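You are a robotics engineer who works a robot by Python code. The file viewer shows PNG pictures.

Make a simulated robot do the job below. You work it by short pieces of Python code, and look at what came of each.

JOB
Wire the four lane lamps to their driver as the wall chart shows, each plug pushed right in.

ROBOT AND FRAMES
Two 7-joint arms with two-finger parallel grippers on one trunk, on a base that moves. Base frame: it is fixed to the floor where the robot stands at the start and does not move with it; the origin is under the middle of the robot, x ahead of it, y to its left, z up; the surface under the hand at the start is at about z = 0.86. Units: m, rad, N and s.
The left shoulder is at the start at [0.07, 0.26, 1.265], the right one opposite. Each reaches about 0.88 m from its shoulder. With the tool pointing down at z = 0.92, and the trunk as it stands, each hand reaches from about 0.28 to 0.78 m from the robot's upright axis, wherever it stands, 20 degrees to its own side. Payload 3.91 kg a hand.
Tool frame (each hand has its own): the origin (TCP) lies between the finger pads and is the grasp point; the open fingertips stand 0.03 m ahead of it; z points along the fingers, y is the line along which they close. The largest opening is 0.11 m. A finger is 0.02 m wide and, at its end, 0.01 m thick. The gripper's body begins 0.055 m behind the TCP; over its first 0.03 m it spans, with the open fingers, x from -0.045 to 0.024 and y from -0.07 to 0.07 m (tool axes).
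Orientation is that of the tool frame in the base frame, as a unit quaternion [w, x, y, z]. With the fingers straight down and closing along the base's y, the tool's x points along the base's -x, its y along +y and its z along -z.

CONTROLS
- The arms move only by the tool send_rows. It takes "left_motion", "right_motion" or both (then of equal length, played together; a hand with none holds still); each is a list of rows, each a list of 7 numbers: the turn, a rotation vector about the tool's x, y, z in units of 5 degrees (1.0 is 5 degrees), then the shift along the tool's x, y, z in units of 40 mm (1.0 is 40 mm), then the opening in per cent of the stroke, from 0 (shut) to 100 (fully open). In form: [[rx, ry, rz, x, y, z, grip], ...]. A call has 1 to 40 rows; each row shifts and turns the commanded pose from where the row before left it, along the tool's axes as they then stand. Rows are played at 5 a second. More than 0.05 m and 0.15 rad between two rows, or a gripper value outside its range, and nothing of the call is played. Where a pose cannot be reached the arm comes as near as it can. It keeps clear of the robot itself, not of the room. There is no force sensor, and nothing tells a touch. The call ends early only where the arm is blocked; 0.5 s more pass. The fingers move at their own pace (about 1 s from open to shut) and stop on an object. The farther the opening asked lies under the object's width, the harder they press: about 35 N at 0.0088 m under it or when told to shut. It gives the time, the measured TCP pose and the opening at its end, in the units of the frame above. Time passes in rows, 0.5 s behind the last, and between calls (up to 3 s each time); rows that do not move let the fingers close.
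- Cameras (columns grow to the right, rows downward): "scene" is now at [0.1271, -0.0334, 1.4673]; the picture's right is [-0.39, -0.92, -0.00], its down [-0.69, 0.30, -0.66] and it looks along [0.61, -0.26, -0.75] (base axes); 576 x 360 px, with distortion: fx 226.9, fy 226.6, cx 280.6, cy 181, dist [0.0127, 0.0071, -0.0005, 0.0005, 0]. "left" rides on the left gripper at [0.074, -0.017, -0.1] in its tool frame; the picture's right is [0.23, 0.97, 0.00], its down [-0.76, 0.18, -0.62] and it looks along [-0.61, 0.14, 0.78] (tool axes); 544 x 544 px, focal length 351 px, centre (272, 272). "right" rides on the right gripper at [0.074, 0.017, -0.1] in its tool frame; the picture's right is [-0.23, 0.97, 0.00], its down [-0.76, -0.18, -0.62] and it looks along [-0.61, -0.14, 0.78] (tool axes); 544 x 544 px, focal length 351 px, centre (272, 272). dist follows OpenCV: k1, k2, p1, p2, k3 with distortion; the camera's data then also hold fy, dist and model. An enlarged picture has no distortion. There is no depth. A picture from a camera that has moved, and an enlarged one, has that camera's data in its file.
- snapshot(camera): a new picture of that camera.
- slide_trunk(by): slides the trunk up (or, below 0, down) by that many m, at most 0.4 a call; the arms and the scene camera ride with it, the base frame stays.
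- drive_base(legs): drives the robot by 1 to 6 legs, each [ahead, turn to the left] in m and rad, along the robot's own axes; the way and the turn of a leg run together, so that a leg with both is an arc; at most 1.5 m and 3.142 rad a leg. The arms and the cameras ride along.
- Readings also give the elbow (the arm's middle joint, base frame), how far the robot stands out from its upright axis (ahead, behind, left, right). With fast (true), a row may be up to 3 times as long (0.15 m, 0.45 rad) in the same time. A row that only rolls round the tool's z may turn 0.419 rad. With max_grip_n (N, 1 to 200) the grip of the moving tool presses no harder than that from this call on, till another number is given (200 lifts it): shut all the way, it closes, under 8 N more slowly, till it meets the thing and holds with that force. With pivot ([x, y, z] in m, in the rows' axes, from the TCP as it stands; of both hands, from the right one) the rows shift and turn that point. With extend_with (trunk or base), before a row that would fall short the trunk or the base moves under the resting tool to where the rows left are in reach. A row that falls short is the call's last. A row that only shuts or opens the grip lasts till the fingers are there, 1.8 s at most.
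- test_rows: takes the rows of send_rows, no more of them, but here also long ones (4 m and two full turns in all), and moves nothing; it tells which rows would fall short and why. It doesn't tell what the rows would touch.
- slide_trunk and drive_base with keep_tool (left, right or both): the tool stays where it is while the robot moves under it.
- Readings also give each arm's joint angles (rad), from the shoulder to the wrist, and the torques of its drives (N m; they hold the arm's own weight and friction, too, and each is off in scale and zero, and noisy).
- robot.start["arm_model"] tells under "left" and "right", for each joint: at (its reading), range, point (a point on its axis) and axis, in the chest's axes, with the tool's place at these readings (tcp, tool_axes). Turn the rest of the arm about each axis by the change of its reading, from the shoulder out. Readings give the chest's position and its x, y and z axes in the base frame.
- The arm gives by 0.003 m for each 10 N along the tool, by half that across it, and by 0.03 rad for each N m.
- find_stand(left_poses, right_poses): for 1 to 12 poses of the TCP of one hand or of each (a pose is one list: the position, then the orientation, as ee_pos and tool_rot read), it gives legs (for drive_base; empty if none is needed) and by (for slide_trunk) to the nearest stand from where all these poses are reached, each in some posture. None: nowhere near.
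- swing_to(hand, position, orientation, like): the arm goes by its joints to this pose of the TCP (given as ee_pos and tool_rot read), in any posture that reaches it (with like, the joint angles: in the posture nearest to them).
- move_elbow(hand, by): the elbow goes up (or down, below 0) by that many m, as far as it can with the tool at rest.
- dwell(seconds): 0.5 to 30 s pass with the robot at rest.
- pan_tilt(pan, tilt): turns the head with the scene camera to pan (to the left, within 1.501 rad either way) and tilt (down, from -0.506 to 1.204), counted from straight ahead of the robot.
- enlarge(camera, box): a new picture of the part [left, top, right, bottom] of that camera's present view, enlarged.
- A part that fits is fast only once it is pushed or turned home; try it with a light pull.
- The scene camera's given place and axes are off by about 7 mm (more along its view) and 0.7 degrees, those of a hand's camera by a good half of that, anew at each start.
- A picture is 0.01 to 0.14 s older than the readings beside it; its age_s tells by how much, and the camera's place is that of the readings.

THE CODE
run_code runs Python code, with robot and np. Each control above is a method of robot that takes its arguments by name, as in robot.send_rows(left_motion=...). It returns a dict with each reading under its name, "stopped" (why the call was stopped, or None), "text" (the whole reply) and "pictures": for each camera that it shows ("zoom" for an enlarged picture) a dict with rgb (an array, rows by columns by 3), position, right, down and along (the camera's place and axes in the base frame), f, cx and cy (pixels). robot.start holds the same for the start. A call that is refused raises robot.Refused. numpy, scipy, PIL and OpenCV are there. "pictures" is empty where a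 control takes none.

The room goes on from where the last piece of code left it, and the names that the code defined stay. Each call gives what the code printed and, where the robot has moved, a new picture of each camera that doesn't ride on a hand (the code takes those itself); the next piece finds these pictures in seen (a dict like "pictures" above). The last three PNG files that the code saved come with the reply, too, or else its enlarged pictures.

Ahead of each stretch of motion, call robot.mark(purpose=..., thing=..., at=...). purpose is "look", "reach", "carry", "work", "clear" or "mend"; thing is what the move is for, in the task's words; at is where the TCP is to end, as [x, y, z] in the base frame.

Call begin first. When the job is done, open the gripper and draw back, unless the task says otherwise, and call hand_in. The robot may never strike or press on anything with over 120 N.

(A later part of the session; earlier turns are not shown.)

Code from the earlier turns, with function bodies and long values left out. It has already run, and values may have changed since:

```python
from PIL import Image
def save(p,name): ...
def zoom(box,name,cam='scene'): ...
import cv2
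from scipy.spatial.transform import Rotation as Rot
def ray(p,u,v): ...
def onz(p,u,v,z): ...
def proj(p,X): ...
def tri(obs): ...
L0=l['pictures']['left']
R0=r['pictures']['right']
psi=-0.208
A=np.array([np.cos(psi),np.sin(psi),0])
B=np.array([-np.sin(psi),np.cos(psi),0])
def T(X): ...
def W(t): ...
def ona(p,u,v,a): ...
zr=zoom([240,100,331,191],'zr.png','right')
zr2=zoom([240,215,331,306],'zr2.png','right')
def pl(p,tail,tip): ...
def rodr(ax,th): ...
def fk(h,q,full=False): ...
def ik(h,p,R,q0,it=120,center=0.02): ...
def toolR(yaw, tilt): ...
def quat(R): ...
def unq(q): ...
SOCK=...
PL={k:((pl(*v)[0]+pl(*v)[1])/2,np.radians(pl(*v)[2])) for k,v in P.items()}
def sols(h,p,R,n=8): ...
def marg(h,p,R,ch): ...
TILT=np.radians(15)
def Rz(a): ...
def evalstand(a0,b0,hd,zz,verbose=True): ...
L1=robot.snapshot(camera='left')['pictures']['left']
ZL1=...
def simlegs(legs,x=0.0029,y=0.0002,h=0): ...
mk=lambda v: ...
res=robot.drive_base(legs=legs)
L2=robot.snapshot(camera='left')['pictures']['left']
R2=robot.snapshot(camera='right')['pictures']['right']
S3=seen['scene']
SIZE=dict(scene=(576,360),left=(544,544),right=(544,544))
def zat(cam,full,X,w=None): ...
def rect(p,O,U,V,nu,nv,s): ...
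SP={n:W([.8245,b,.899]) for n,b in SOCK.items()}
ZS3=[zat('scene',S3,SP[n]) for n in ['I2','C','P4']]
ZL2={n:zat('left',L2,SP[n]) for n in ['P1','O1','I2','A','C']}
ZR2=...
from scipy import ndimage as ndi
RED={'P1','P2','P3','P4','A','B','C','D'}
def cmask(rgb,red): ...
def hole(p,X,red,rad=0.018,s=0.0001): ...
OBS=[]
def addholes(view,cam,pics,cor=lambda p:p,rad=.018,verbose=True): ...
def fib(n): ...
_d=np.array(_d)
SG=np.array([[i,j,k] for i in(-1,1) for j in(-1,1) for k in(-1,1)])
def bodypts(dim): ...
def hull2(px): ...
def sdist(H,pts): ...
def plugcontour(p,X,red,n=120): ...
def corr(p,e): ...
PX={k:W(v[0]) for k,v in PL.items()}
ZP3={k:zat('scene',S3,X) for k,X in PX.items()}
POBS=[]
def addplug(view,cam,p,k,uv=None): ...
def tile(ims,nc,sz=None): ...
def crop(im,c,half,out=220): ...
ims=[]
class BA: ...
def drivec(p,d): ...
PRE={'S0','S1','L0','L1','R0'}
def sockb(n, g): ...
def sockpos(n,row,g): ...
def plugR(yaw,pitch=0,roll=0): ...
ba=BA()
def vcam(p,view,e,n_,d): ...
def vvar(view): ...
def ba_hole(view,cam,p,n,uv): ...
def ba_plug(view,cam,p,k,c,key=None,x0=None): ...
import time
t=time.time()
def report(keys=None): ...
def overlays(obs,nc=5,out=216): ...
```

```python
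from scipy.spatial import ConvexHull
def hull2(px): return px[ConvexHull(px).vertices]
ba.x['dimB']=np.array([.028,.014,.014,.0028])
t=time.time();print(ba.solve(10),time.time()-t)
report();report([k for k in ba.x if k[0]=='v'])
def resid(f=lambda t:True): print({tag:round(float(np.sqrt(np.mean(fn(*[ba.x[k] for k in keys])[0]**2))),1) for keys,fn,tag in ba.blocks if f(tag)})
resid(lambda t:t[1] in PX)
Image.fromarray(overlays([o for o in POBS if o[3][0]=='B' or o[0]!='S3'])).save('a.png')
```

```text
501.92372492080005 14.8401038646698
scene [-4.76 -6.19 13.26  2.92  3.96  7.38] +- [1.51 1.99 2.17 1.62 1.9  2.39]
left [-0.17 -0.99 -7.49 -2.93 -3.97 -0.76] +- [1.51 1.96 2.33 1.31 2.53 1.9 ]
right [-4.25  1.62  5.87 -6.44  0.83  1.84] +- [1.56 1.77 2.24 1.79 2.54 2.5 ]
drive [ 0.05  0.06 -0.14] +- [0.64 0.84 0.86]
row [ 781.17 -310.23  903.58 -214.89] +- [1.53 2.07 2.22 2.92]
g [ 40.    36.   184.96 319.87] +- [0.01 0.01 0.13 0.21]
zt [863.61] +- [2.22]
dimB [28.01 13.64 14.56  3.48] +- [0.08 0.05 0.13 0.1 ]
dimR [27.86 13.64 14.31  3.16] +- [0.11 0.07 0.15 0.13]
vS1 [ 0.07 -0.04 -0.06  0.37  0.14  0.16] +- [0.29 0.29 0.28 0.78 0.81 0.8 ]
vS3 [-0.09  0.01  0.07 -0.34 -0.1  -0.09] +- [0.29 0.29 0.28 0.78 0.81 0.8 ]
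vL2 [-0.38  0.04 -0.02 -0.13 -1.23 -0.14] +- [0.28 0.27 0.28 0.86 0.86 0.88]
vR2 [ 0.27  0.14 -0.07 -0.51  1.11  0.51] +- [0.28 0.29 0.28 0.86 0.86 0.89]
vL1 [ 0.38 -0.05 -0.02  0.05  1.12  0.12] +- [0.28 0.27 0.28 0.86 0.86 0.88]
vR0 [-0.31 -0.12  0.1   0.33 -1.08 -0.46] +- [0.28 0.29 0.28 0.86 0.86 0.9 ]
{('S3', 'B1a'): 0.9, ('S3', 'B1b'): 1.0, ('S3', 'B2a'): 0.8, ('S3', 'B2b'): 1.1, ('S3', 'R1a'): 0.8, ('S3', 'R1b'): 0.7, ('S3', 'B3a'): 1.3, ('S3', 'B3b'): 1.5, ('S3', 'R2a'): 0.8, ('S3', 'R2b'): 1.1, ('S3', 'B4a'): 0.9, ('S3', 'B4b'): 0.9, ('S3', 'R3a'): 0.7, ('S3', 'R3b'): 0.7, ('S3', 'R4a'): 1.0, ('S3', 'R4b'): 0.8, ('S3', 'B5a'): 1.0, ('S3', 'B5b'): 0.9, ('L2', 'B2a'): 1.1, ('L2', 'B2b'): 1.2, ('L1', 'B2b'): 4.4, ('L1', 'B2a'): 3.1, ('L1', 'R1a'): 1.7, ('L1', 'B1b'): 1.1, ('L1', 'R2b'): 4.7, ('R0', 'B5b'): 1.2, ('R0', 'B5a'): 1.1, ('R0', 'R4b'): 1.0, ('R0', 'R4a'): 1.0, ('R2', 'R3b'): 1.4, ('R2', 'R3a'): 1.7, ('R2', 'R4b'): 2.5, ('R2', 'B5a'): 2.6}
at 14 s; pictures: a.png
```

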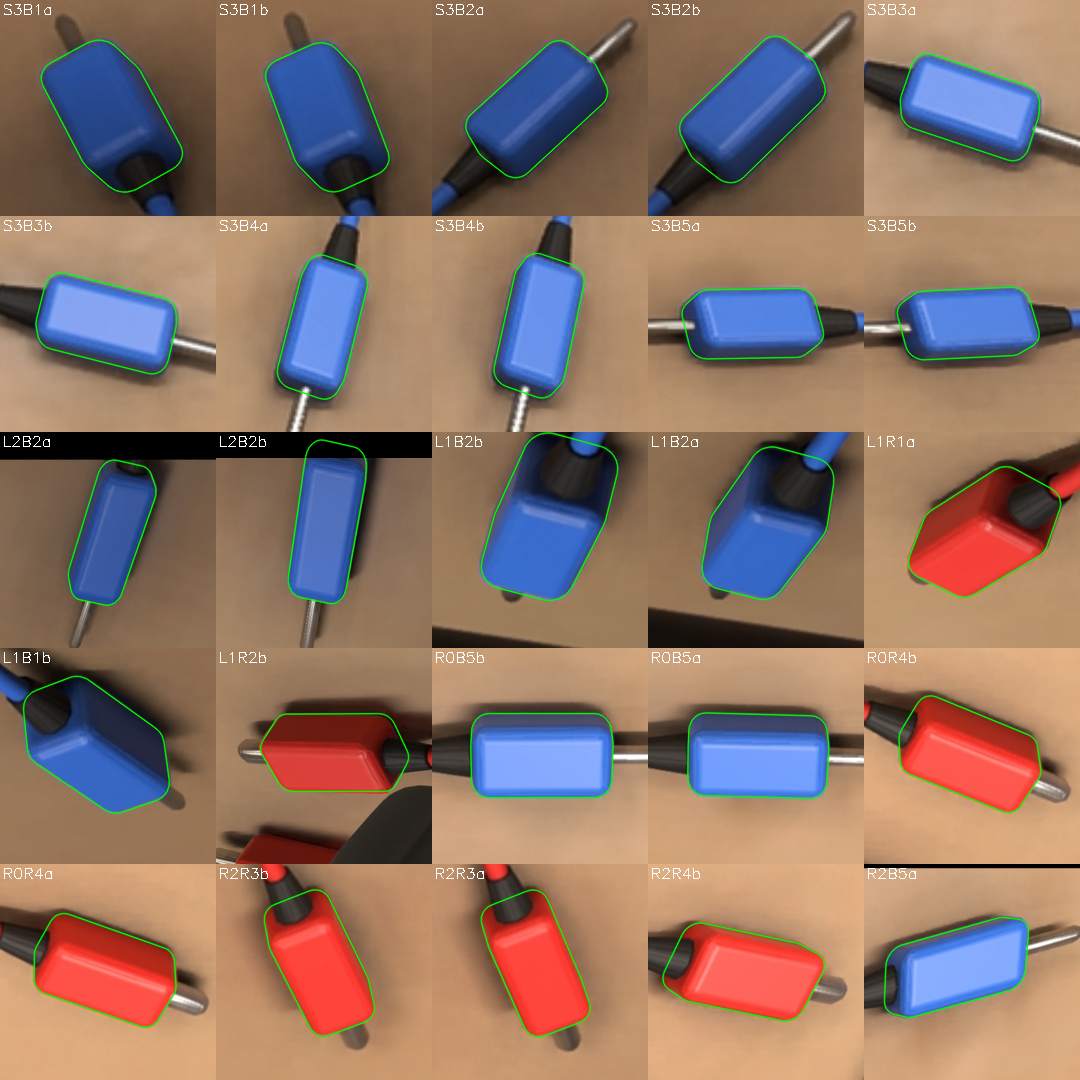

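```python
def enl(cam,box):
    z=robot.enlarge(camera=cam,box=box)['pictures']['zoom'];z['cam']=cam;return z
FL=[enl('left',[70,165,161,256]),enl('left',[365,220,456,311])]
FR=[enl('right',[85,205,176,296]),enl('right',[405,135,496,226])]
st=res
def toolpose(r_,h): return np.array(r_[h+'_ee_pos']),unq(r_[h+'_tool_rot'])
for h,p in(('left',L2),('right',R2)):
    p_,R_=toolpose(st,h);print(h,R_.T@(p['position']-p_),R_.T@p['right'],R_.T@p['down'],R_.T@p['along'])
ims=[]
for h,zs in(('left',FL),('right',FR)):
    p_,R_=toolpose(st,h)
    for z,sg in zip(zs,(-1,1)):
        im=np.clip(z['rgb'].astype(float)*1.5,0,255).astype(np.uint8)
        for e,col in((np.zeros(6),(255,255,0)),(ba.x[h],(0,255,0))):
            pts=np.array([[.01,sg*.055,.0],[.01,sg*.055,.03],[-.01,sg*.055,.03],[-.01,sg*.055,0],[-.01,sg*.055,.03],[-.01,sg*.065,.03],[.01,sg*.065,.03],[.01,sg*.055,.03]])
            cv2.polylines(im,[np.round(proj(corr(z,e),p_+pts@R_.T)).astype(np.int32)],False,col,1)
        ims.append(im)
Image.fromarray(tile(ims,2)).save('a.png')
```

```text
left [ 0.0739 -0.0172 -0.1001] [ 0.2278  0.9737 -0.0029] [-0.7631  0.1766 -0.6217] [-0.6048  0.1438  0.7833]
right [ 0.0734  0.0169 -0.1009] [-0.2271  0.9739 -0.0019] [-0.7623 -0.179  -0.622 ] [-0.606  -0.1399  0.783 ]
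at 14 s; pictures: a.png
```

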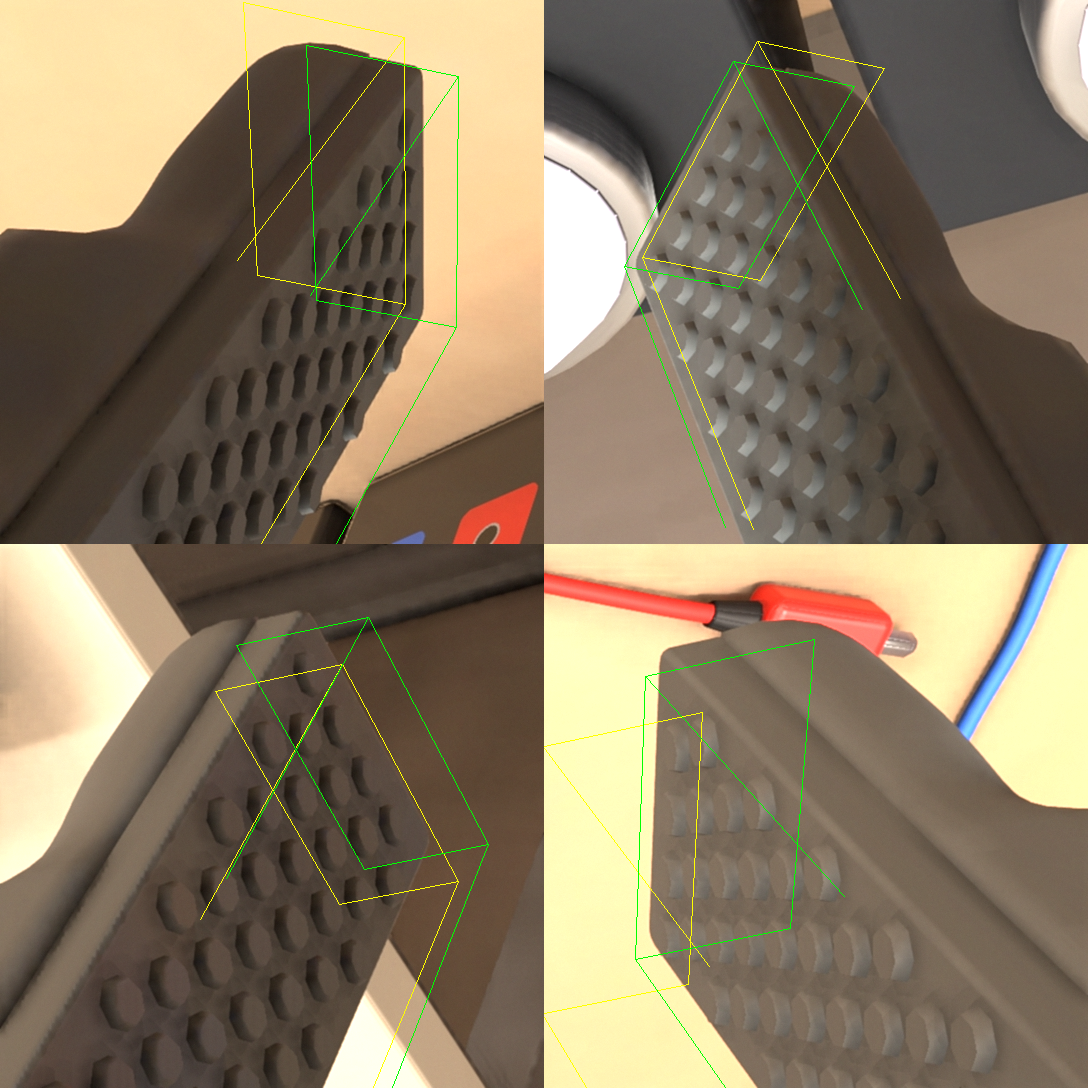

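```python
def nomcam(h):
    s=-1 if h=='left' else 1
    pos=np.array([.074,s*.017,-.1005]);al=np.array([-.6057,-s*.142,.783]);al/=np.linalg.norm(al)
    rt=np.array([-s*.142,.6057,0]);rt/=np.linalg.norm(rt);dn=np.cross(al,rt)
    return pos,np.stack([rt,dn,al],1)
def intool(h,z):
    pos,Rc=nomcam(h);q=dict(z);q['position']=pos;q['right'],q['down'],q['along']=Rc.T;return q
def tool_from_pic(h,p):
    pos,Rc=nomcam(h);Rw=np.stack([p['right'],p['down'],p['along']],1);U,_,Vt=np.linalg.svd(Rw);R_=U@Vt@Rc.T
    return p['position']-R_@pos,R_
for h,p,r_ in(('left',L0,robot.start),('right',R0,robot.start),('left',L2,st),('right',R2,st)):
    a,b=tool_from_pic(h,p);c,d=toolpose(r_,h);print(h,d.T@(a-c)*1e3,Rot.from_matrix(d.T@b).as_rotvec()*1e3)
ba.var('fing',[.010,.001,.030],[.0007,.0007,.0006])
for h,z,sy,sx,uv in [('left',FL[0],-1,1,(423,68)),('left',FL[0],-1,-1,(423,312)),('left',FL[1],1,1,(198,60)),('left',FL[1],1,-1,(91,262)),('right',FR[0],-1,1,(304,63)),('right',FR[0],-1,-1,(430,301)),('right',FR[1],1,1,(117,107)),('right',FR[1],1,-1,(106,394))]:
    ba.add([h,'fing'],(lambda h,z,sy,sx,uv:lambda e,f:((proj(corr(intool(h,z),e),[sx*f[0],sy*(.055+f[1]),f[2]])-uv)/4.,1.))(h,z,sy,sx,np.array(uv)),(h,'f%d%d'%(sy,sx)))
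print(ba.solve(8));report();report(['fing']);resid(lambda t:t[0] in('left','right'))
```

```text
left [ 0.2861  0.4224 -0.532 ] [-0.7843 -2.2579 -2.5973]
right [-0.2596  1.8943 -0.0523] [ 1.0966 -2.3112  0.5982]
left [-0.0152  0.0632  0.403 ] [-2.7489  1.1392  0.4939]
right [-0.6227  0.1773 -0.391 ] [-1.8451 -0.2994 -1.1521]
512.4799441674317
scene [-4.93 -6.64 14.01  3.63  1.78  4.92] +- [0.71 1.18 1.36 1.53 1.03 1.06]
left [ 0.27 -0.72 -7.96 -3.27 -0.94 -2.09] +- [0.29 0.45 1.33 1.24 1.35 0.97]
right [-2.18  2.82  7.35 -7.73  2.1  -0.1 ] +- [0.31 0.49 1.17 1.55 1.58 1.15]
drive [-0.2  -0.94  0.12] +- [0.43 0.73 0.81]
row [ 782.71 -308.71  904.04 -211.68] +- [0.76 0.7  1.06 1.2 ]
g [ 40.    36.   184.82 319.67] +- [0.01 0.01 0.11 0.18]
zt [864.07] +- [1.07]
dimB [27.98 13.63 14.54  3.48] +- [0.08 0.05 0.13 0.1 ]
dimR [27.83 13.62 14.28  3.15] +- [0.11 0.06 0.15 0.12]
fing [ 9.96  2.   29.96] +- [0.14 0.47 0.58]
{('left', 'f-11'): 0.9, ('left', 'f-1-1'): 0.3, ('left', 'f11'): 0.6, ('left', 'f1-1'): 0.7, ('right', 'f-11'): 0.6, ('right', 'f-1-1'): 1.4, ('right', 'f11'): 0.2, ('right', 'f1-1'): 0.4}
at 14 s; pictures: none, as the robot has not moved
```

```python
from scipy.interpolate import CubicSpline, PchipInterpolator
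def refresh():
    global psi,A,B,SP,ZT,CAL
    psi=float(ba.x['row'][3]);A=np.array([np.cos(psi),np.sin(psi),0]);B=np.array([-np.sin(psi),np.cos(psi),0])
    SP={n:sockpos(n,ba.x['row'],ba.x['g']) for n in SOCK};ZT=float(ba.x['zt'][0]);CAL={c:ba.x[c].copy() for c in('scene','left','right')}
refresh()
ZG=0.0274;BACKOFF=0.003
GRIP={'left':100.,'right':100.};YAW={'left':np.radians(-56),'right':-0.269}
LOG=[]
def cur(h): return toolpose(st,h)
def yawtilt(R_,ref):
    y=np.arctan2(-R_[0,1],R_[1,1]);y+=2*np.pi*np.round((ref-y)/(2*np.pi))
    f=np.array([np.cos(y),np.sin(y),0]);return y,np.arctan2(R_[:,2]@f,-R_[2,2])
def gpose(G,yaw,tilt=None):
    R_=toolR(yaw,TILT if tilt is None else tilt);return np.array(G)-R_[:,2]*ZG,R_
def to_rows(p0,R0_,poses,grips):
    rows=[]
    for (p_,R_),g in zip(poses,grips):
        rv=Rot.from_matrix(R0_.T@R_).as_rotvec();d=R0_.T@(p_-p0)
        rows.append([float(x) for x in np.r_[rv/np.radians(5),d/.04,np.clip(g,0,100)]]);p0,R0_=p_,R_
    return rows
def plan(h,wps,vmax=.034,wmax=.125,acc=.009,start=None,Rend=None,smooth=2):
    """wps: list of (G, yaw, tilt, grip, speed cap); smooth path of the grasp point from the present pose"""
    p0,R0_=start or cur(h);y0,t0=yawtilt(R0_,YAW[h])
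    K=np.array([np.r_[p0+R0_[:,2]*ZG,y0,t0,GRIP[h]]]+[np.r_[w[0],w[1],w[2],w[3]] for w in wps])
    caps=np.array([w[4] if len(w)>4 else vmax for w in wps])
    seg=np.maximum(np.hypot(np.linalg.norm(np.diff(K[:,:3],axis=0),axis=1),np.hypot(np.diff(K[:,3]),np.diff(K[:,4]))*.12),1e-5);s=np.r_[0,np.cumsum(seg)]
    f=PchipInterpolator(s,K);ss=np.linspace(0,s[-1],600);Q=f(ss)
    dl=np.linalg.norm(np.diff(Q[:,:3],axis=0),axis=1);dr=np.hypot(np.diff(Q[:,3]),np.diff(Q[:,4]))
    ds=np.diff(ss);cap=caps[np.clip(np.searchsorted(s,ss[1:]-1e-9)-1,0,len(caps)-1)]
    v=ds/np.maximum(dl/cap,np.maximum(dr/wmax,1e-9));v=np.r_[0,np.minimum(v[:-1],v[1:]),0]
    for i in range(1,len(v)): v[i]=min(v[i],np.sqrt(v[i-1]**2+2*acc*ds[i-1]))
    for i in range(len(v)-2,-1,-1): v[i]=min(v[i],np.sqrt(v[i+1]**2+2*acc*ds[i]))
    tt=np.r_[0,np.cumsum(2*ds/(v[:-1]+v[1:]))];n=int(np.ceil(tt[-1]));si=np.interp(np.linspace(0,tt[-1],n+1)[1:],tt,ss);Q=f(si)
    e0=Rot.from_matrix(toolR(y0,t0).T@R0_).as_rotvec()
    e1=np.zeros(3) if Rend is None else Rot.from_matrix(toolR(K[-1,3],K[-1,4]).T@Rend).as_rotvec()
    poses=[]
    for q_,u in zip(Q,si/s[-1]):
        R_=toolR(q_[3],q_[4])@Rot.from_rotvec(e0*(1-u)+e1*u).as_matrix();poses.append((q_[:3]-R_[:,2]*ZG,R_))
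    return dict(h=h,rows=to_rows(p0,R0_,poses,Q[:,5]),poses=poses,yaw=K[-1,3],grip=K[-1,5])
def test(pl_):
    r_=robot.test_rows(**{pl_['h']+'_motion':pl_['rows'][:40]});print(len(pl_['rows']),'rows;',r_['text']);return r_
def go(pl_,**kw):
    global st
    h=pl_['h'];rows=pl_['rows']
    for i in range(0,len(rows),40):
        st=robot.send_rows(**{h+'_motion':rows[i:i+40]},**kw)
        if st['stopped']: print('STOPPED',st['stopped']);break
    YAW[h]=pl_['yaw'];GRIP[h]=pl_['grip'];p_,R_=cur(h);pt,Rt=pl_['poses'][-1]
    LOG.append((h,pt,Rt,{k:v for k,v in st.items() if k!='pictures'}))
    print(h,'t',st['time_s'],'err mm',np.round(T(p_-pt)*1e3,2),'mrad',np.round(Rot.from_matrix(Rt.T@R_).as_rotvec()*1e3,1),'open',st[h+'_opening'],'q',st[h+'_joint angles'])
    return st
def plugstate(k):
    x=ba.x[k];return np.array([x[0],x[1],ZT+.007]),x[2]
def graspG(C,yaw): return C-BACKOFF*np.array([np.cos(yaw),np.sin(yaw),0])
HOV=0.045
C,yw=plugstate('B2b');G=graspG(C,yw);print(T(C),np.degrees(yw-psi))
Gh=G-toolR(yw,TILT)[:,2]*HOV
p1=plan('left',[(Gh,yw,TILT,31)]);print(np.round(p1['rows'],2));r_=test(p1);print(r_.keys())
```

```text
[0.7    0.0789 0.8711] -41.028705876545395
[[-0.    0.   -0.02  0.04 -0.01  0.09 98.27]
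 [-0.01  0.   -0.05  0.13 -0.02  0.28 93.09]
 [-0.02  0.01 -0.08  0.21 -0.03  0.46 84.45]
 [-0.03  0.01 -0.11  0.29 -0.04  0.65 72.36]
 [-0.03  0.01 -0.13  0.33 -0.04  0.74 58.64]
 [-0.03  0.01 -0.11  0.29 -0.03  0.65 46.55]
 [-0.02  0.01 -0.08  0.21 -0.02  0.46 37.91]
 [-0.01  0.   -0.05  0.13 -0.01  0.28 32.73]
 [-0.    0.   -0.02  0.04 -0.    0.09 31.  ]]
9 rows; every row is in reach
dict_keys(['stopped', 'text', 'every row is in reach', 'pictures'])
at 14 s; pictures: scene
```

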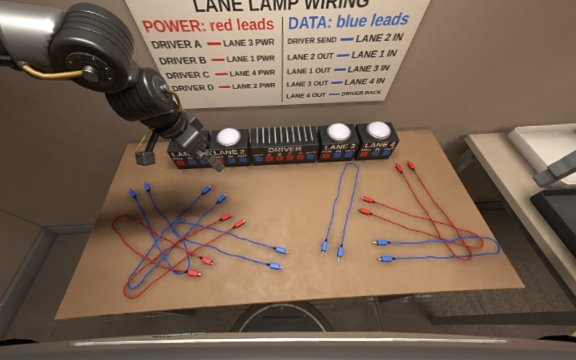

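```python
robot.mark(purpose='reach',thing='blue lead, plug for DRIVER SEND',at=gpose(G,yw)[0].tolist())
go(p1)
def snap(h):
    p=robot.snapshot(camera=h)['pictures'][h];p['cam']=h;return p
def CC(p): return corr(p,CAL[p['cam']])
def zoomat(full,X,w=None):
    cam=full['cam'];Wd,Ht=SIZE[cam]; w=w or (96 if cam=='scene' else 91); h=w*Ht/Wd
    u,v=proj(CC(full),X); u0=int(np.clip(round(u-w/2),0,Wd-w)); v0=int(np.clip(round(v-h/2),0,Ht-h))
    return enl(cam,[u0,v0,u0+int(w),v0+int(round(h))])
def piccheck(h,p):
    a,b=tool_from_pic(h,p);c,d=toolpose(st,h);print('pic-vs-reading',np.round(d.T@(a-c)*1e3,2),np.round(Rot.from_matrix(d.T@b).as_rotvec()*1e3,1))
L3=snap('left');piccheck('left',L3);save(L3,'l.png')
zp=zoomat(L3,C);zq=zoomat(L3,plugstate('B2a')[0]);zs=[zoomat(L3,SP[n]) for n in ('O2','A','I2')]
def drawplug(p,C,R_,red,col=(0,255,0),im=None,cc=True):
    im=p['rgb'].copy() if im is None else im;pc=CC(p) if cc else p
    H=hull2(proj(pc,bodypts(ba.x['dimB'])@R_.T+C));cv2.polylines(im,[np.round((H-.5)*16).astype(np.int32)],True,col,1,cv2.LINE_AA,4)
    u,v=proj(pc,C+R_[:,0]*(.014+PIN[red]))-.5;cv2.drawMarker(im,(int(round(u)),int(round(v))),col,cv2.MARKER_CROSS,10,1)
    return im
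PIN={False:.014,True:.0095}
Image.fromarray(tile([drawplug(zp,C,plugR(yw),False),drawplug(zq,plugstate('B2a')[0],plugR(plugstate('B2a')[1]),False),zs[0]['rgb'],zs[1]['rgb']],2)).save('a.png')
```

```text
left t 16.4 err mm [-0.43  1.14 -2.2 ] mrad [-6.5  0.9  5.8] open 0.0342 q [1.449, 0.651, -1.97, 1.974, -0.939, -0.421, 2.117]
pic-vs-reading [-0.72  0.97 -1.94] [0.2 0.5 0.3]
at 16 s; pictures: scene, l.png, a.png
```

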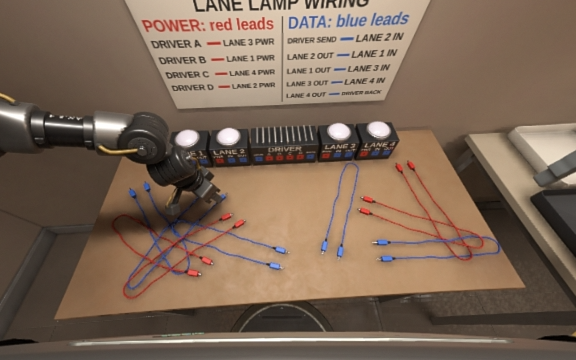

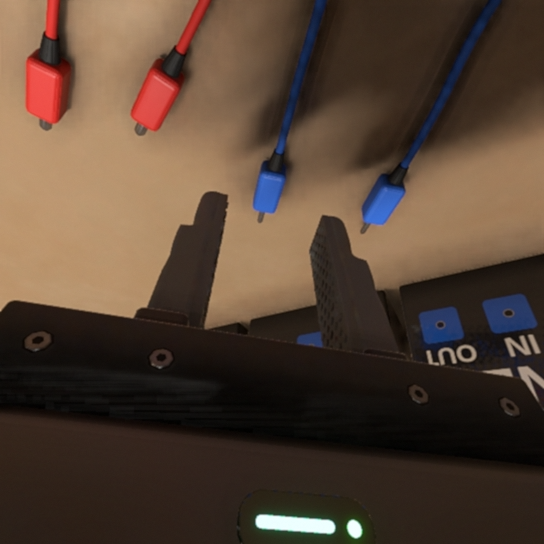

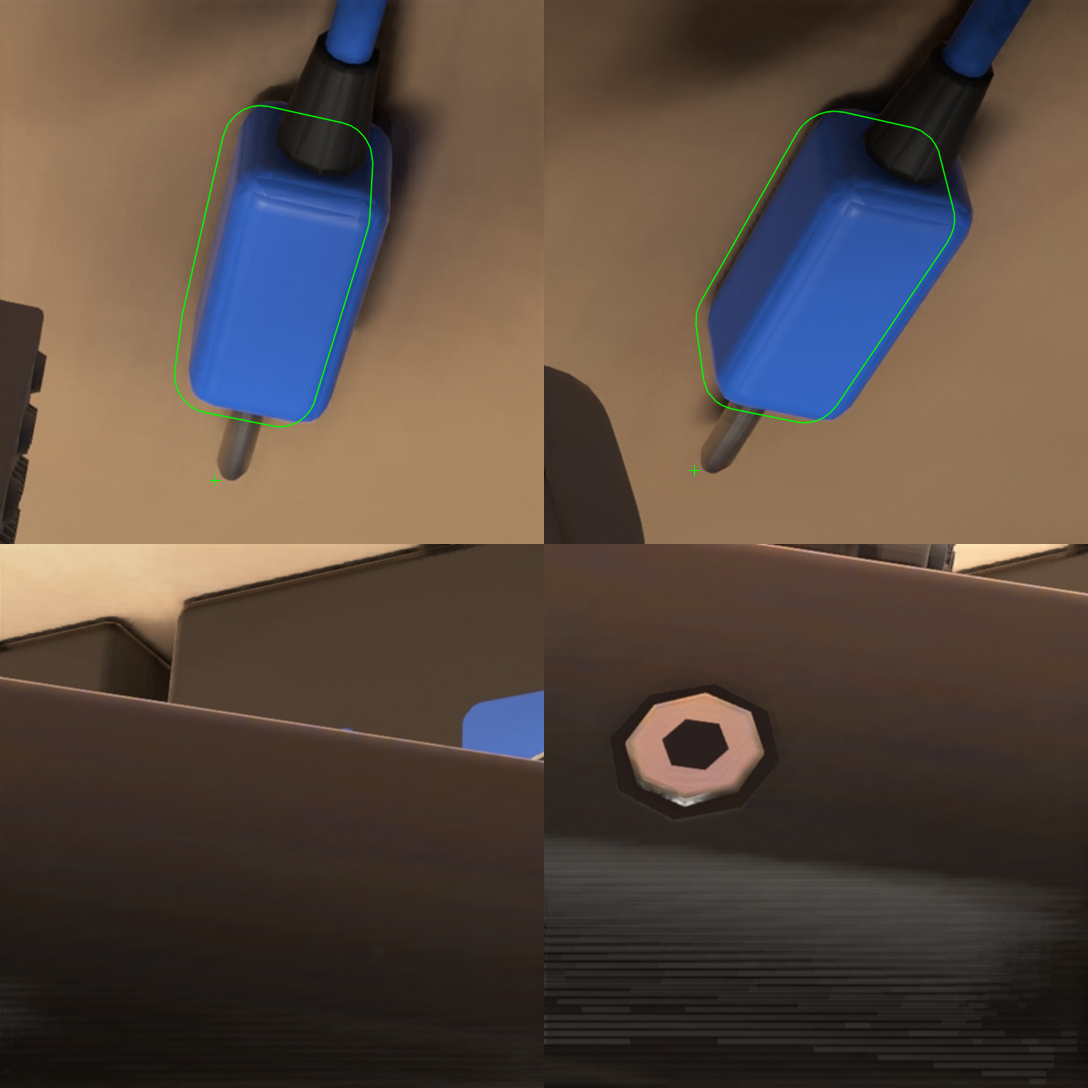

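```python
L3b=snap('left');print(L3b['position']-L3['position'],L3b['along']-L3['along'],L3['age_s'])
st=robot.dwell(seconds=0.5);print(st['text'])
L3c=snap('left');print(L3c['position']-L3['position'],L3c['along']-L3['along']);piccheck('left',L3c)
print(T(cur('left')[0]-p1['poses'][-1][0])*1e3)
print([z['position']-L3['position'] for z in [zp,zq]+zs])
L3=L3c
def addplugs(view,full,ks):
    for k in ks:
        Ck,yk=plugstate(k);z=zoomat(full,Ck,w=110);c=plugcontour(CC(z),Ck,k[0]=='R')
        if c is None: print('miss',k);continue
        POBS.append((view,full['cam'],z,k,c));ba_plug(*POBS[-1],x0=ba.x[k][:3])
def addsocks(view,full,ns,rad=.006):
    n0=len(OBS);addholes(view,full['cam'],[zoomat(full,SP[n]) for n in ns],CC,rad)
    for o in OBS[n0:]: ba_hole(*o)
addplugs('L3',L3,['B2a','B2b','R1a','R1b']);addsocks('L3',L3,['O1','I1'])
print(ba.solve(7));report();report([k for k in ba.x if k[0]=='v']);resid(lambda t:t[0]=='L3')
Image.fromarray(overlays([o for o in POBS if o[0]=='L3'],2,400)).save('a.png')
```

```text
[0. 0. 0.] [0. 0. 0.] 0.12
time_s: 16.9
left_ee_pos: [0.6878, -0.0512, 0.9388]
left_tool_rot: [0.118, 0.446, 0.886, -0.055]
left_opening: 0.0342
left_joint angles: [1.449, 0.651, -1.97, 1.974, -0.939, -0.421, 2.117]
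left_joint torques: [16.47, 2.2, 3.9, 2.32, 0.44, -0.11, 0.04]
left_elbow: [0.6694, 0.2197, 1.2923]
right_ee_pos: [0.3763, -0.6858, 1.2261]
right_tool_rot: [0.0, 0.134, 0.991, 0.0]
right_opening: 0.1098
right_joint angles: [-0.115, 2.121, 0.178, 2.236, -1.241, 0.445, 2.395]
right_joint torques: [8.26, 15.23, 6.6, -2.24, 0.13, -0.12, -0.06]
right_elbow: [0.1398, -0.7226, 1.54]
trunk travel left (down, up): [-0.854, 0.086]
robot x, y, heading: [0.1749, -0.1299, -0.269]
stands out: [0.516, 0.284, 0.542, 0.664]
chest position: [0.1747, -0.1298, 1.3438]
chest axes: [[0.9642, -0.2651, -0.0002], [0.2651, 0.9642, 0.0001], [0.0001, -0.0001, 1.0]]
head pan, tilt: [0.0, 1.002]
[-0.0001  0.0001 -0.0001] [0.0004 0.0001 0.0004]
pic-vs-reading [-0.62  0.86 -1.91] [-0.2  0.1  0.1]
[-0.3578  1.2551 -2.2019]
[array([0., 0., 0.]), array([0., 0., 0.]), array([0., 0., 0.]), array([0., 0., 0.]), array([0., 0., 0.])]
L3 {'O1': ([-1.4, 0.7], 20), 'I1': ([-1.0, 0.4], 27)}
728.8613995388487
scene [-5.67 -6.03 14.18  4.39  2.33  5.59] +- [0.66 1.03 1.31 1.39 1.   1.04]
left [ 0.22 -0.74 -8.16 -3.77 -0.77 -1.55] +- [0.26 0.43 1.29 0.99 1.18 0.86]
right [-2.12  2.97  7.28 -6.86  1.73  0.43] +- [0.3  0.48 1.14 1.48 1.54 1.11]
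drive [ 0.39 -0.01 -0.47] +- [0.38 0.67 0.78]
row [ 783.37 -308.44  903.62 -212.75] +- [0.69 0.67 1.01 1.15]
g [ 40.    36.   184.92 319.89] +- [0.01 0.01 0.11 0.17]
zt [863.55] +- [1.]
dimB [27.92 13.61 14.53  3.38] +- [0.08 0.04 0.12 0.09]
dimR [27.83 13.71 14.28  3.14] +- [0.09 0.05 0.13 0.1 ]
vS1 [ 0.06  0.01 -0.13 -0.    0.03  0.24] +- [0.29 0.29 0.26 0.76 0.77 0.78]
vS3 [-0.08 -0.03  0.15  0.04 -0.   -0.19] +- [0.29 0.29 0.26 0.76 0.77 0.78]
vL2 [ 0.17 -0.18  0.32  0.01  0.04  0.67] +- [0.25 0.25 0.22 0.77 0.75 0.72]
vR2 [ 0.29  0.19 -0.25 -0.59  1.36  0.63] +- [0.27 0.28 0.27 0.84 0.84 0.84]
vL1 [ 0.56 -0.22  0.16  1.11  1.27 -0.54] +- [0.28 0.26 0.27 0.79 0.81 0.72]
vR0 [-0.48 -0.09  0.06  0.29 -1.62 -0.85] +- [0.28 0.28 0.27 0.83 0.84 0.89]
vL3 [-0.58  0.23 -0.39 -0.92 -0.99 -0.55] +- [0.24 0.24 0.22 0.85 0.79 0.69]
{('L3', 'B2a'): 1.1, ('L3', 'B2b'): 3.5, ('L3', 'R1a'): 21.7, ('L3', 'R1b'): 2.5, ('L3', 'O1'): 1.5, ('L3', 'I1'): 1.2}
at 17 s; pictures: scene, a.png
```

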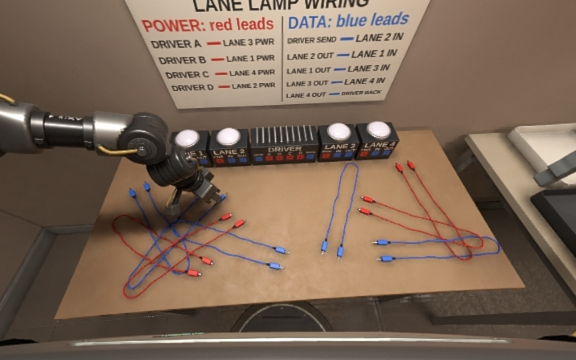

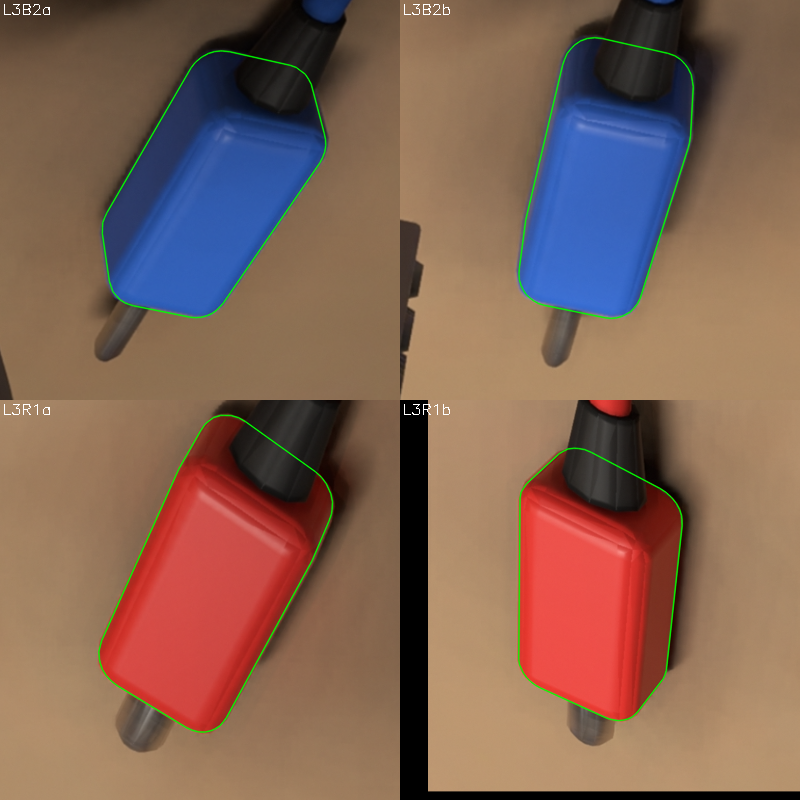

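```python
R3=snap('right');print(R3['position']-R2['position'],R3['along']-R2['along']);piccheck('right',R3)
print(seen['scene']['position']-S3['position'],seen['scene']['along']-S3['along'])
z=zat('right',R2,SP['I4'])
for zz in (ZR2['I4'],z):
    print(zz['cx'],zz['cy'],zz['position'],[hole(corr(zz,CAL['right']),SP[n],n in RED)[0]-[zz['cx'],zz['cy']] for n in('P4','I4','O4')])
z=zat('scene',S3,SP['C'])
for zz in (ZS3[1],z):
    print(zz['cx'],zz['cy'],zz['position'],[hole(corr(zz,CAL['scene']),SP[n],n in RED)[0]-[zz['cx'],zz['cy']] for n in('A','D')])
```

```text
[ 0.0008  0.0012 -0.0011] [-0.0019 -0.0022 -0.0006]
pic-vs-reading [-0.6   0.81  0.77] [ 0.9  1.2 -0.3]
[ 0.0007  0.0004 -0.001 ] [-0.0004 -0.0002 -0.0002]
-544.0 269.0 [ 0.3096 -0.6503  1.327 ] [array([1015.4089,  -44.4821]), array([852.829 ,  -9.4546]), array([694.4037,  24.4795])]
-567.9 251.1 [ 0.3104 -0.6491  1.3259] [array([1016.1679,  -42.7066]), array([853.6155,  -7.6717]), array([695.1648,  26.2505])]
237.9 322.4 [ 0.293  -0.1628  1.5347] [array([ -67.2673, -133.8084]), array([ 116.7136, -142.6727])]
237.9 334.4 [ 0.2937 -0.1624  1.5337] [array([ -67.8635, -134.9132]), array([ 116.3216, -143.8886])]
at 17 s; pictures: 096_zoom.png, 097_zoom.png
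```

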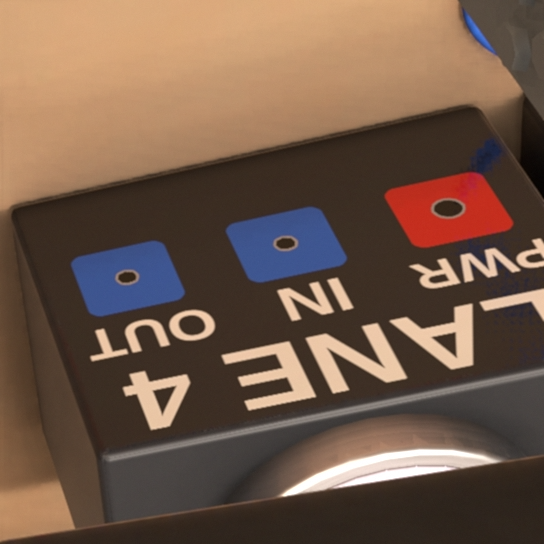

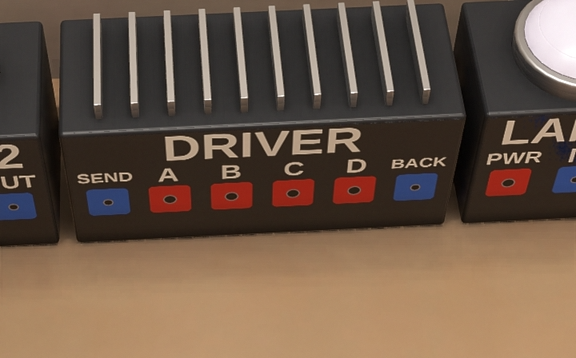

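```python
def repose(p,h,tp):
    pos,Rc=nomcam(h);p['position']=tp[0]+tp[1]@pos;p['right'],p['down'],p['along']=(tp[1]@Rc).T;return p
VP={'L1':(np.array([.5,.20035,1.02045]),unq([.1235,.3475,.9285,-.0455])),'L2':toolpose(res,'left'),'L3':cur('left'),'R0':toolpose(robot.start,'right'),'R2':toolpose(res,'right')}
for o in OBS+POBS:
    if o[0] in VP: repose(o[2],o[1],VP[o[0]])
for v in('vS1','vS3'): ba.prior[v]=(np.zeros(6),np.array([.0008]*3+[.0007]*3))
ba.prior['drive']=(np.zeros(3),np.array([.0005,.0005,.0005]))
_enl=lambda cam,box: robot.enlarge(camera=cam,box=box)['pictures']['zoom']
def enl(cam,box):
    z=_enl(cam,box);z['cam']=cam
    return repose(z,cam,cur(cam)) if cam!='scene' else z
def snap(h):
    p=robot.snapshot(camera=h)['pictures'][h];p['cam']=h
    return repose(p,h,cur(h)) if h!='scene' else p
ba.blocks=[b for b in ba.blocks if b[2]!=('L3','R1a')]
print(ba.solve(7));report();report([k for k in ba.x if k[0]=='v']+['fing']);resid(lambda t:t[0] in('L3','left','right'))
refresh();C,yw=plugstate('B2b');print(T(C),np.degrees(yw-psi))
```

```text
613.374162980333
scene [-4.65 -5.2  14.57  4.36  1.81  5.3 ] +- [0.82 1.21 1.45 1.38 0.85 0.89]
left [ 0.05 -0.63 -7.63 -2.69  0.11 -0.69] +- [0.25 0.43 1.33 0.98 1.13 0.84]
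right [-2.32  2.63  8.02 -7.9   3.13  0.78] +- [0.3  0.47 1.16 1.36 1.53 1.11]
drive [ 0.05 -0.09 -0.42] +- [0.31 0.37 0.38]
row [ 783.27 -309.01  902.18 -212.44] +- [0.66 0.68 1.04 1.01]
g [ 40.    36.   185.11 320.2 ] +- [0.01 0.01 0.11 0.16]
zt [861.94] +- [1.04]
dimB [27.97 13.64 14.53  3.39] +- [0.08 0.04 0.12 0.09]
dimR [27.83 13.7  14.27  3.1 ] +- [0.1  0.06 0.13 0.12]
vS1 [ 0.1  -0.05 -0.14 -0.01 -0.13  0.23] +- [0.66 0.67 0.6  0.63 0.6  0.54]
vS3 [-0.22 -0.09  0.29  0.03  0.14 -0.2 ] +- [0.66 0.66 0.6  0.63 0.6  0.54]
vL2 [ 0.21 -0.66  0.82  1.34  0.3   0.71] +- [0.24 0.25 0.22 0.77 0.74 0.71]
vR2 [ 0.14  0.13 -0.15 -0.6   1.1  -0.1 ] +- [0.27 0.28 0.27 0.82 0.83 0.82]
vL1 [ 0.31 -0.17  0.2   0.39  0.26 -0.12] +- [0.28 0.25 0.27 0.79 0.8  0.7 ]
vR0 [-0.29 -0.16  0.05  0.45 -1.21 -0.14] +- [0.28 0.28 0.27 0.81 0.83 0.88]
vL3 [-0.39  0.79 -0.99 -1.71 -0.22 -0.92] +- [0.23 0.24 0.21 0.85 0.79 0.69]
fing [ 9.93  1.82 29.97] +- [0.14 0.47 0.58]
{('left', 'f-11'): 0.8, ('left', 'f-1-1'): 0.2, ('left', 'f11'): 0.3, ('left', 'f1-1'): 0.5, ('right', 'f-11'): 0.5, ('right', 'f-1-1'): 1.1, ('right', 'f11'): 0.1, ('right', 'f1-1'): 0.4, ('L3', 'B2a'): 1.2, ('L3', 'B2b'): 3.6, ('L3', 'R1b'): 2.5, ('L3', 'O1'): 1.8, ('L3', 'I1'): 1.0}
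[0.7004 0.0797 0.8689] -41.03206208646543
at 17 s; pictures: none, as the robot has not moved
```

```python
def avgpose(a,b): return (a[0]+b[0])/2, a[1]@Rot.from_rotvec(Rot.from_matrix(a[1].T@b[1]).as_rotvec()/2).as_matrix()
FULL=dict(L1=L1,L2=L2,L3=L3,R0=R0,R2=R2)
VP2={v:avgpose(VP[v],tool_from_pic('left' if v[0]=='L' else 'right',FULL[v])) for v in VP}
for o in OBS+POBS:
    if o[0] in VP2: repose(o[2],o[1],VP2[o[0]])
VS=np.array([.0007]*3+[.001]*3)
for v in VP2: ba.prior['v'+v]=(np.zeros(6),VS)
def vvar(view): ba.var('v'+view,np.zeros(6),VS)
def enl(cam,box):
    z=_enl(cam,box);z['cam']=cam
    return repose(z,cam,avgpose(cur(cam),tool_from_pic(cam,z))) if cam!='scene' else z
def snap(h):
    p=robot.snapshot(camera=h)['pictures'][h];p['cam']=h
    if h!='scene': p['given']=tool_from_pic(h,p);repose(p,h,avgpose(cur(h),p['given']))
    return p
def truetool(h,p,v):
    # tool pose that the fitted view implies
    pc=corr(p,ba.x[h]+v);pos,Rc=nomcam(h);m=corr(intool(h,p),ba.x[h])
    Rw=np.stack([pc['right'],pc['down'],pc['along']],1);Rm=np.stack([m['right'],m['down'],m['along']],1);R_=Rw@Rm.T
    return pc['position']-R_@m['position'],R_
print(ba.solve(7));report();report([k for k in ba.x if k[0]=='v']+['fing']);resid(lambda t:t[0] in('L3','left','right'))
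refresh();C,yw=plugstate('B2b');print(T(C),np.degrees(yw-psi))
L3=snap('left');tt=truetool('left',L3,ba.x['vL3']);print(T(tt[0]),T(cur('left')[0]),T(p1['poses'][-1][0]),np.degrees(yawtilt(tt[1],-1)))
```

```text
601.9435694403587
scene [-5.27 -6.83 14.6   2.65  2.55  5.63] +- [0.91 1.32 1.54 1.52 0.95 1.02]
left [ 0.37 -0.72 -7.35 -2.95 -1.74 -1.17] +- [0.27 0.44 1.4  1.06 1.3  0.92]
right [-2.24  2.67  8.26 -7.33  2.65  0.64] +- [0.33 0.49 1.26 1.57 1.76 1.24]
drive [ 0.04 -0.14 -0.27] +- [0.39 0.42 0.41]
row [ 783.18 -308.96  902.54 -212.89] +- [0.79 0.77 1.14 1.19]
g [ 40.    36.   184.98 319.96] +- [0.01 0.01 0.11 0.18]
zt [862.54] +- [1.15]
dimB [27.94 13.62 14.51  3.38] +- [0.08 0.04 0.12 0.09]
dimR [27.81 13.69 14.27  3.11] +- [0.1  0.06 0.13 0.12]
vS1 [ 0.11 -0.13 -0.15  0.05 -0.13  0.16] +- [0.67 0.67 0.61 0.63 0.61 0.55]
vS3 [-0.25 -0.05  0.29 -0.04  0.15 -0.13] +- [0.66 0.67 0.61 0.63 0.61 0.55]
vL2 [ 0.29 -0.75  0.61  0.25  0.11  0.45] +- [0.45 0.45 0.42 0.86 0.81 0.75]
vR2 [ 0.31  0.31 -0.48 -0.16  0.59 -0.14] +- [0.53 0.57 0.52 0.9  0.89 0.85]
vL1 [ 0.96 -0.19  0.46  0.34  0.18 -0.05] +- [0.54 0.47 0.51 0.85 0.85 0.71]
vR0 [-1.   -0.34 -0.1  -0.01 -0.69 -0.09] +- [0.55 0.52 0.51 0.89 0.88 0.89]
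vL3 [-0.71  0.65 -0.85 -0.55 -0.08 -0.78] +- [0.43 0.43 0.41 0.91 0.85 0.71]
fing [ 9.91  1.72 29.98] +- [0.14 0.5  0.58]
{('left', 'f-11'): 0.8, ('left', 'f-1-1'): 0.1, ('left', 'f11'): 0.4, ('left', 'f1-1'): 0.5, ('right', 'f-11'): 0.5, ('right', 'f-1-1'): 1.1, ('right', 'f11'): 0.1, ('right', 'f1-1'): 0.4, ('L3', 'B2a'): 1.1, ('L3', 'B2b'): 3.6, ('L3', 'R1b'): 2.5, ('L3', 'O1'): 1.4, ('L3', 'I1'): 1.5}
[0.7005 0.08   0.8695] -41.07321571411231
[0.6829 0.0951 0.9409] [0.6831 0.0953 0.9388] [0.6834 0.094  0.941 ] [-53.3589  14.9824]
at 17 s; pictures: none, as the robot has not moved
```

```python
G=graspG(C,yw)+[0,0,.0005]
p2=plan('left',[(G,yw,TILT,31)],start=tt,acc=.005);print(np.round(p2['rows'],2))
go(p2)
L4=snap('left');save(L4,'l.png')
print(T(L4['given'][0]-p2['poses'][-1][0])*1e3)
addplugs('L4',L4,['B2a','B2b']);addsocks('L4',L4,['O1','I1','P2','I2','O2'])
print(ba.solve(6));report();report(['vL3','vL4','fing']);resid(lambda t:t[0] in('L4',))
refresh();C,yw=plugstate('B2b');tt=truetool('left',L4,ba.x['vL4']);print('plug in tool',tt[1].T@(C-tt[0]),np.degrees(Rot.from_matrix(toolR(yw,TILT).T@tt[1]).as_rotvec()),'corner height',(tt[0]+tt[1]@[.01,0,.03])[2]-ZT)
Image.fromarray(overlays([o for o in POBS if o[0]=='L4'],2,400)).save('a.png')
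```

```text
[[ 0.   -0.   -0.   -0.   -0.    0.05 31.  ]
 [ 0.01 -0.   -0.   -0.   -0.    0.14 31.  ]
 [ 0.02 -0.   -0.01 -0.01 -0.    0.24 31.  ]
 [ 0.02 -0.   -0.01 -0.01 -0.    0.31 31.  ]
 [ 0.02 -0.   -0.01 -0.01  0.    0.24 31.  ]
 [ 0.01 -0.   -0.   -0.    0.    0.14 31.  ]
 [ 0.   -0.   -0.   -0.    0.    0.05 31.  ]]
left t 18.6 err mm [ 0.66  0.09 -1.31] mrad [6.9 2.5 0.2] open 0.0342 q [1.347, 0.604, -1.983, 1.824, -0.838, -0.422, 2.002]
[ 0.676  -0.9304 -1.2411]
L4 {}
666.129066525213
scene [-5.25 -6.39 14.9   2.96  2.6   5.73] +- [0.9  1.31 1.52 1.5  0.95 1.02]
left [ 0.39 -0.67 -7.37 -2.7  -1.78 -1.07] +- [0.27 0.44 1.38 1.05 1.3  0.89]
right [-2.19  2.67  8.36 -7.12  2.41  0.58] +- [0.33 0.49 1.24 1.55 1.74 1.23]
drive [ 0.05 -0.14 -0.3 ] +- [0.39 0.41 0.41]
row [ 783.22 -309.08  902.14 -213.01] +- [0.75 0.75 1.11 1.19]
g [ 40.  36. 185. 320.] +- [0.01 0.01 0.11 0.18]
zt [862.17] +- [1.11]
dimB [27.9  13.6  14.38  3.28] +- [0.07 0.04 0.1  0.08]
dimR [27.79 13.69 14.24  3.07] +- [0.1  0.06 0.13 0.12]
vL3 [-0.72  0.38 -0.57 -0.54 -0.09 -0.78] +- [0.38 0.38 0.36 0.91 0.84 0.68]
vL4 [ 0.    0.8  -0.95 -0.25  0.04  0.17] +- [0.37 0.38 0.38 0.97 0.96 0.83]
fing [ 9.91  1.71 29.98] +- [0.14 0.49 0.58]
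{('L4', 'B2a'): 1.0, ('L4', 'B2b'): 5.7}
plug in tool [-0.0024  0.      0.0289] [ 0.3725  0.0594 -0.0418] corner height 0.0027398942340647325
at 19 s; pictures: scene, l.png, a.png
```

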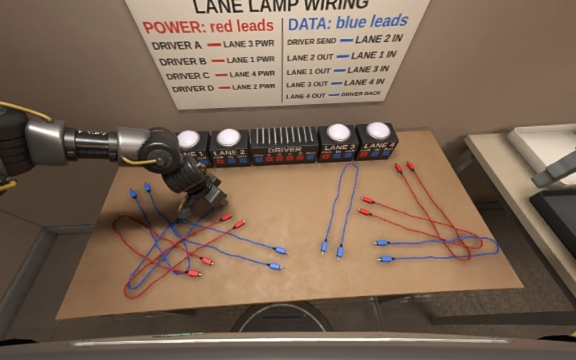

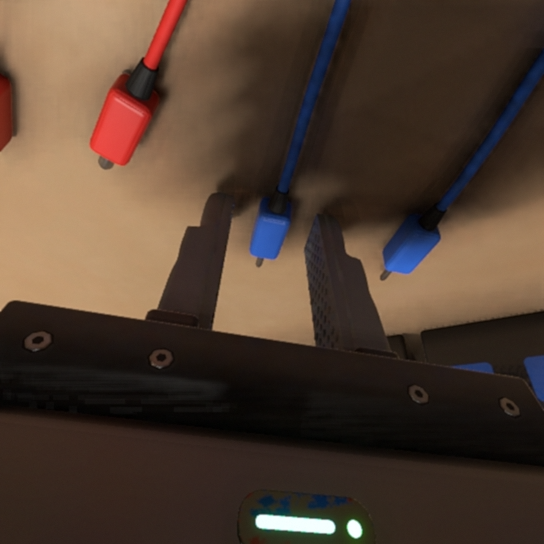

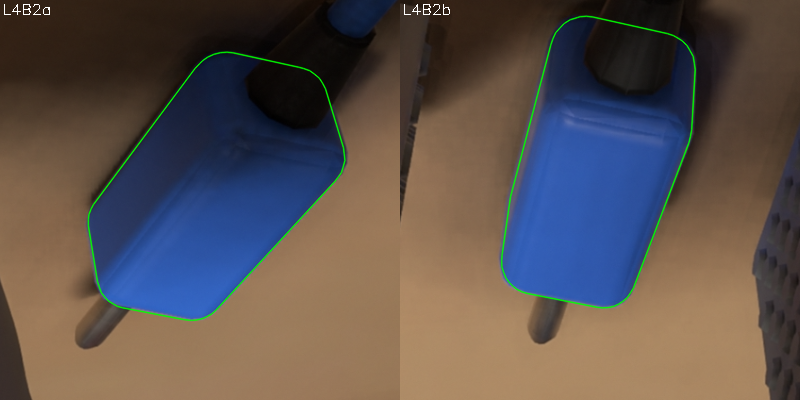

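```python
def rows_rel(h,steps,**kw):
    """steps: list of (world shift, grip)"""
    global st
    R_=cur(h)[1];rows=[[0.,0.,0.]+[float(x) for x in R_.T@np.array(d,float)/.04]+[float(g)] for d,g in steps]
    p0=cur(h)[0];st=robot.send_rows(**{h+'_motion':rows},**kw);GRIP[h]=steps[-1][1]
    print(h,'t',st['time_s'],'moved',np.round(T(cur(h)[0]-p0)*1e3,2),'open',st[h+'_opening'],'stopped',st['stopped'],'tq',st[h+'_joint torques']);return st
rows_rel('left',[([0,0,-.001],22),([0,0,0],0)])
L5=snap('left');save(L5,'l.png')
z5=enl('left',[222,185,322,285]);save(z5,'a.png')
```

```text
left t 19.3 moved [-0.94 -1.33 -0.2 ] open 0.0128 stopped None tq [16.77, 3.18, 4.52, 2.84, 0.48, 0.07, 0.01]
at 19 s; pictures: scene, l.png, a.png
```

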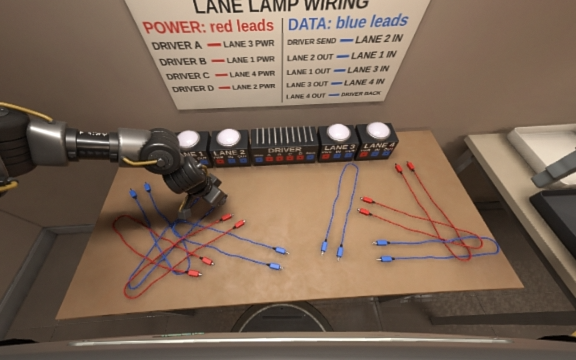

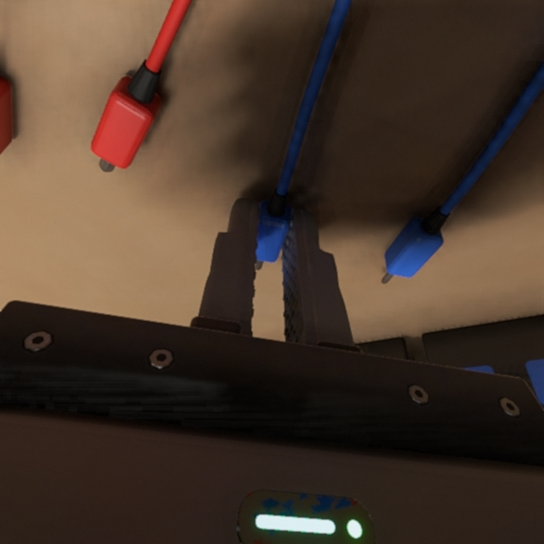

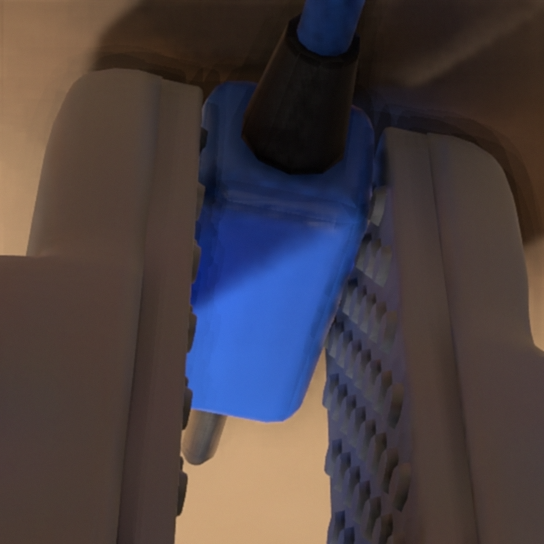

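```python
DIM=np.array([.028,.0138,.0142,.0031])
RINGS={False:[(0,.00175),(.0124,.00175),(.014,.0009)],True:[(0,.00275),(.0072,.00275),(.0095,.0014)]}
_a=np.arange(24)*np.pi/12
def pinpts(red): return np.vstack([np.c_[np.full(24,.014+x),r_*np.cos(_a),r_*np.sin(_a)] for x,r_ in RINGS[red]])
def drawmodel(pc,C,R_,red,im=None,scale=1,M=None,col=(0,255,0)):
    for pts in (bodypts(DIM),pinpts(red)):
        H=hull2(proj(pc,pts@R_.T+C))-.5
        if M is not None: H=H@M[:,:2].T+M[:,2]
        cv2.polylines(im,[np.round(H*16).astype(np.int32)],True,col,1,cv2.LINE_AA,4)
    return im
ims=[]
for view,cam,p,k,c in POBS:
    if (view,k) in[('L2','B2a'),('L3','B2b'),('L4','B2b'),('L4','B2a'),('R0','B5a'),('L3','R1b'),('L1','R2b'),('R0','R4a'),('R2','R4b')]:
        pc=vcam(p,view,ba.x[cam],ba.x['v'+view],ba.x['drive']);x=ba.x[k];R_=plugR(*x[2:]);Ck=np.array([x[0],x[1],ZT+.0071]);red=k[0]=='R'
        tip=Ck+R_[:,0]*(.014+PIN[red]*.7);im,M=crop(p['rgb'],proj(pc,tip),p['f']/((tip-pc['position'])@pc['along'])*.011,360)
        ims.append(drawmodel(pc,Ck,R_,red,im,M=M))
Image.fromarray(tile(ims,3)).save('a.png')
```

```text
at 19 s; pictures: a.png
```

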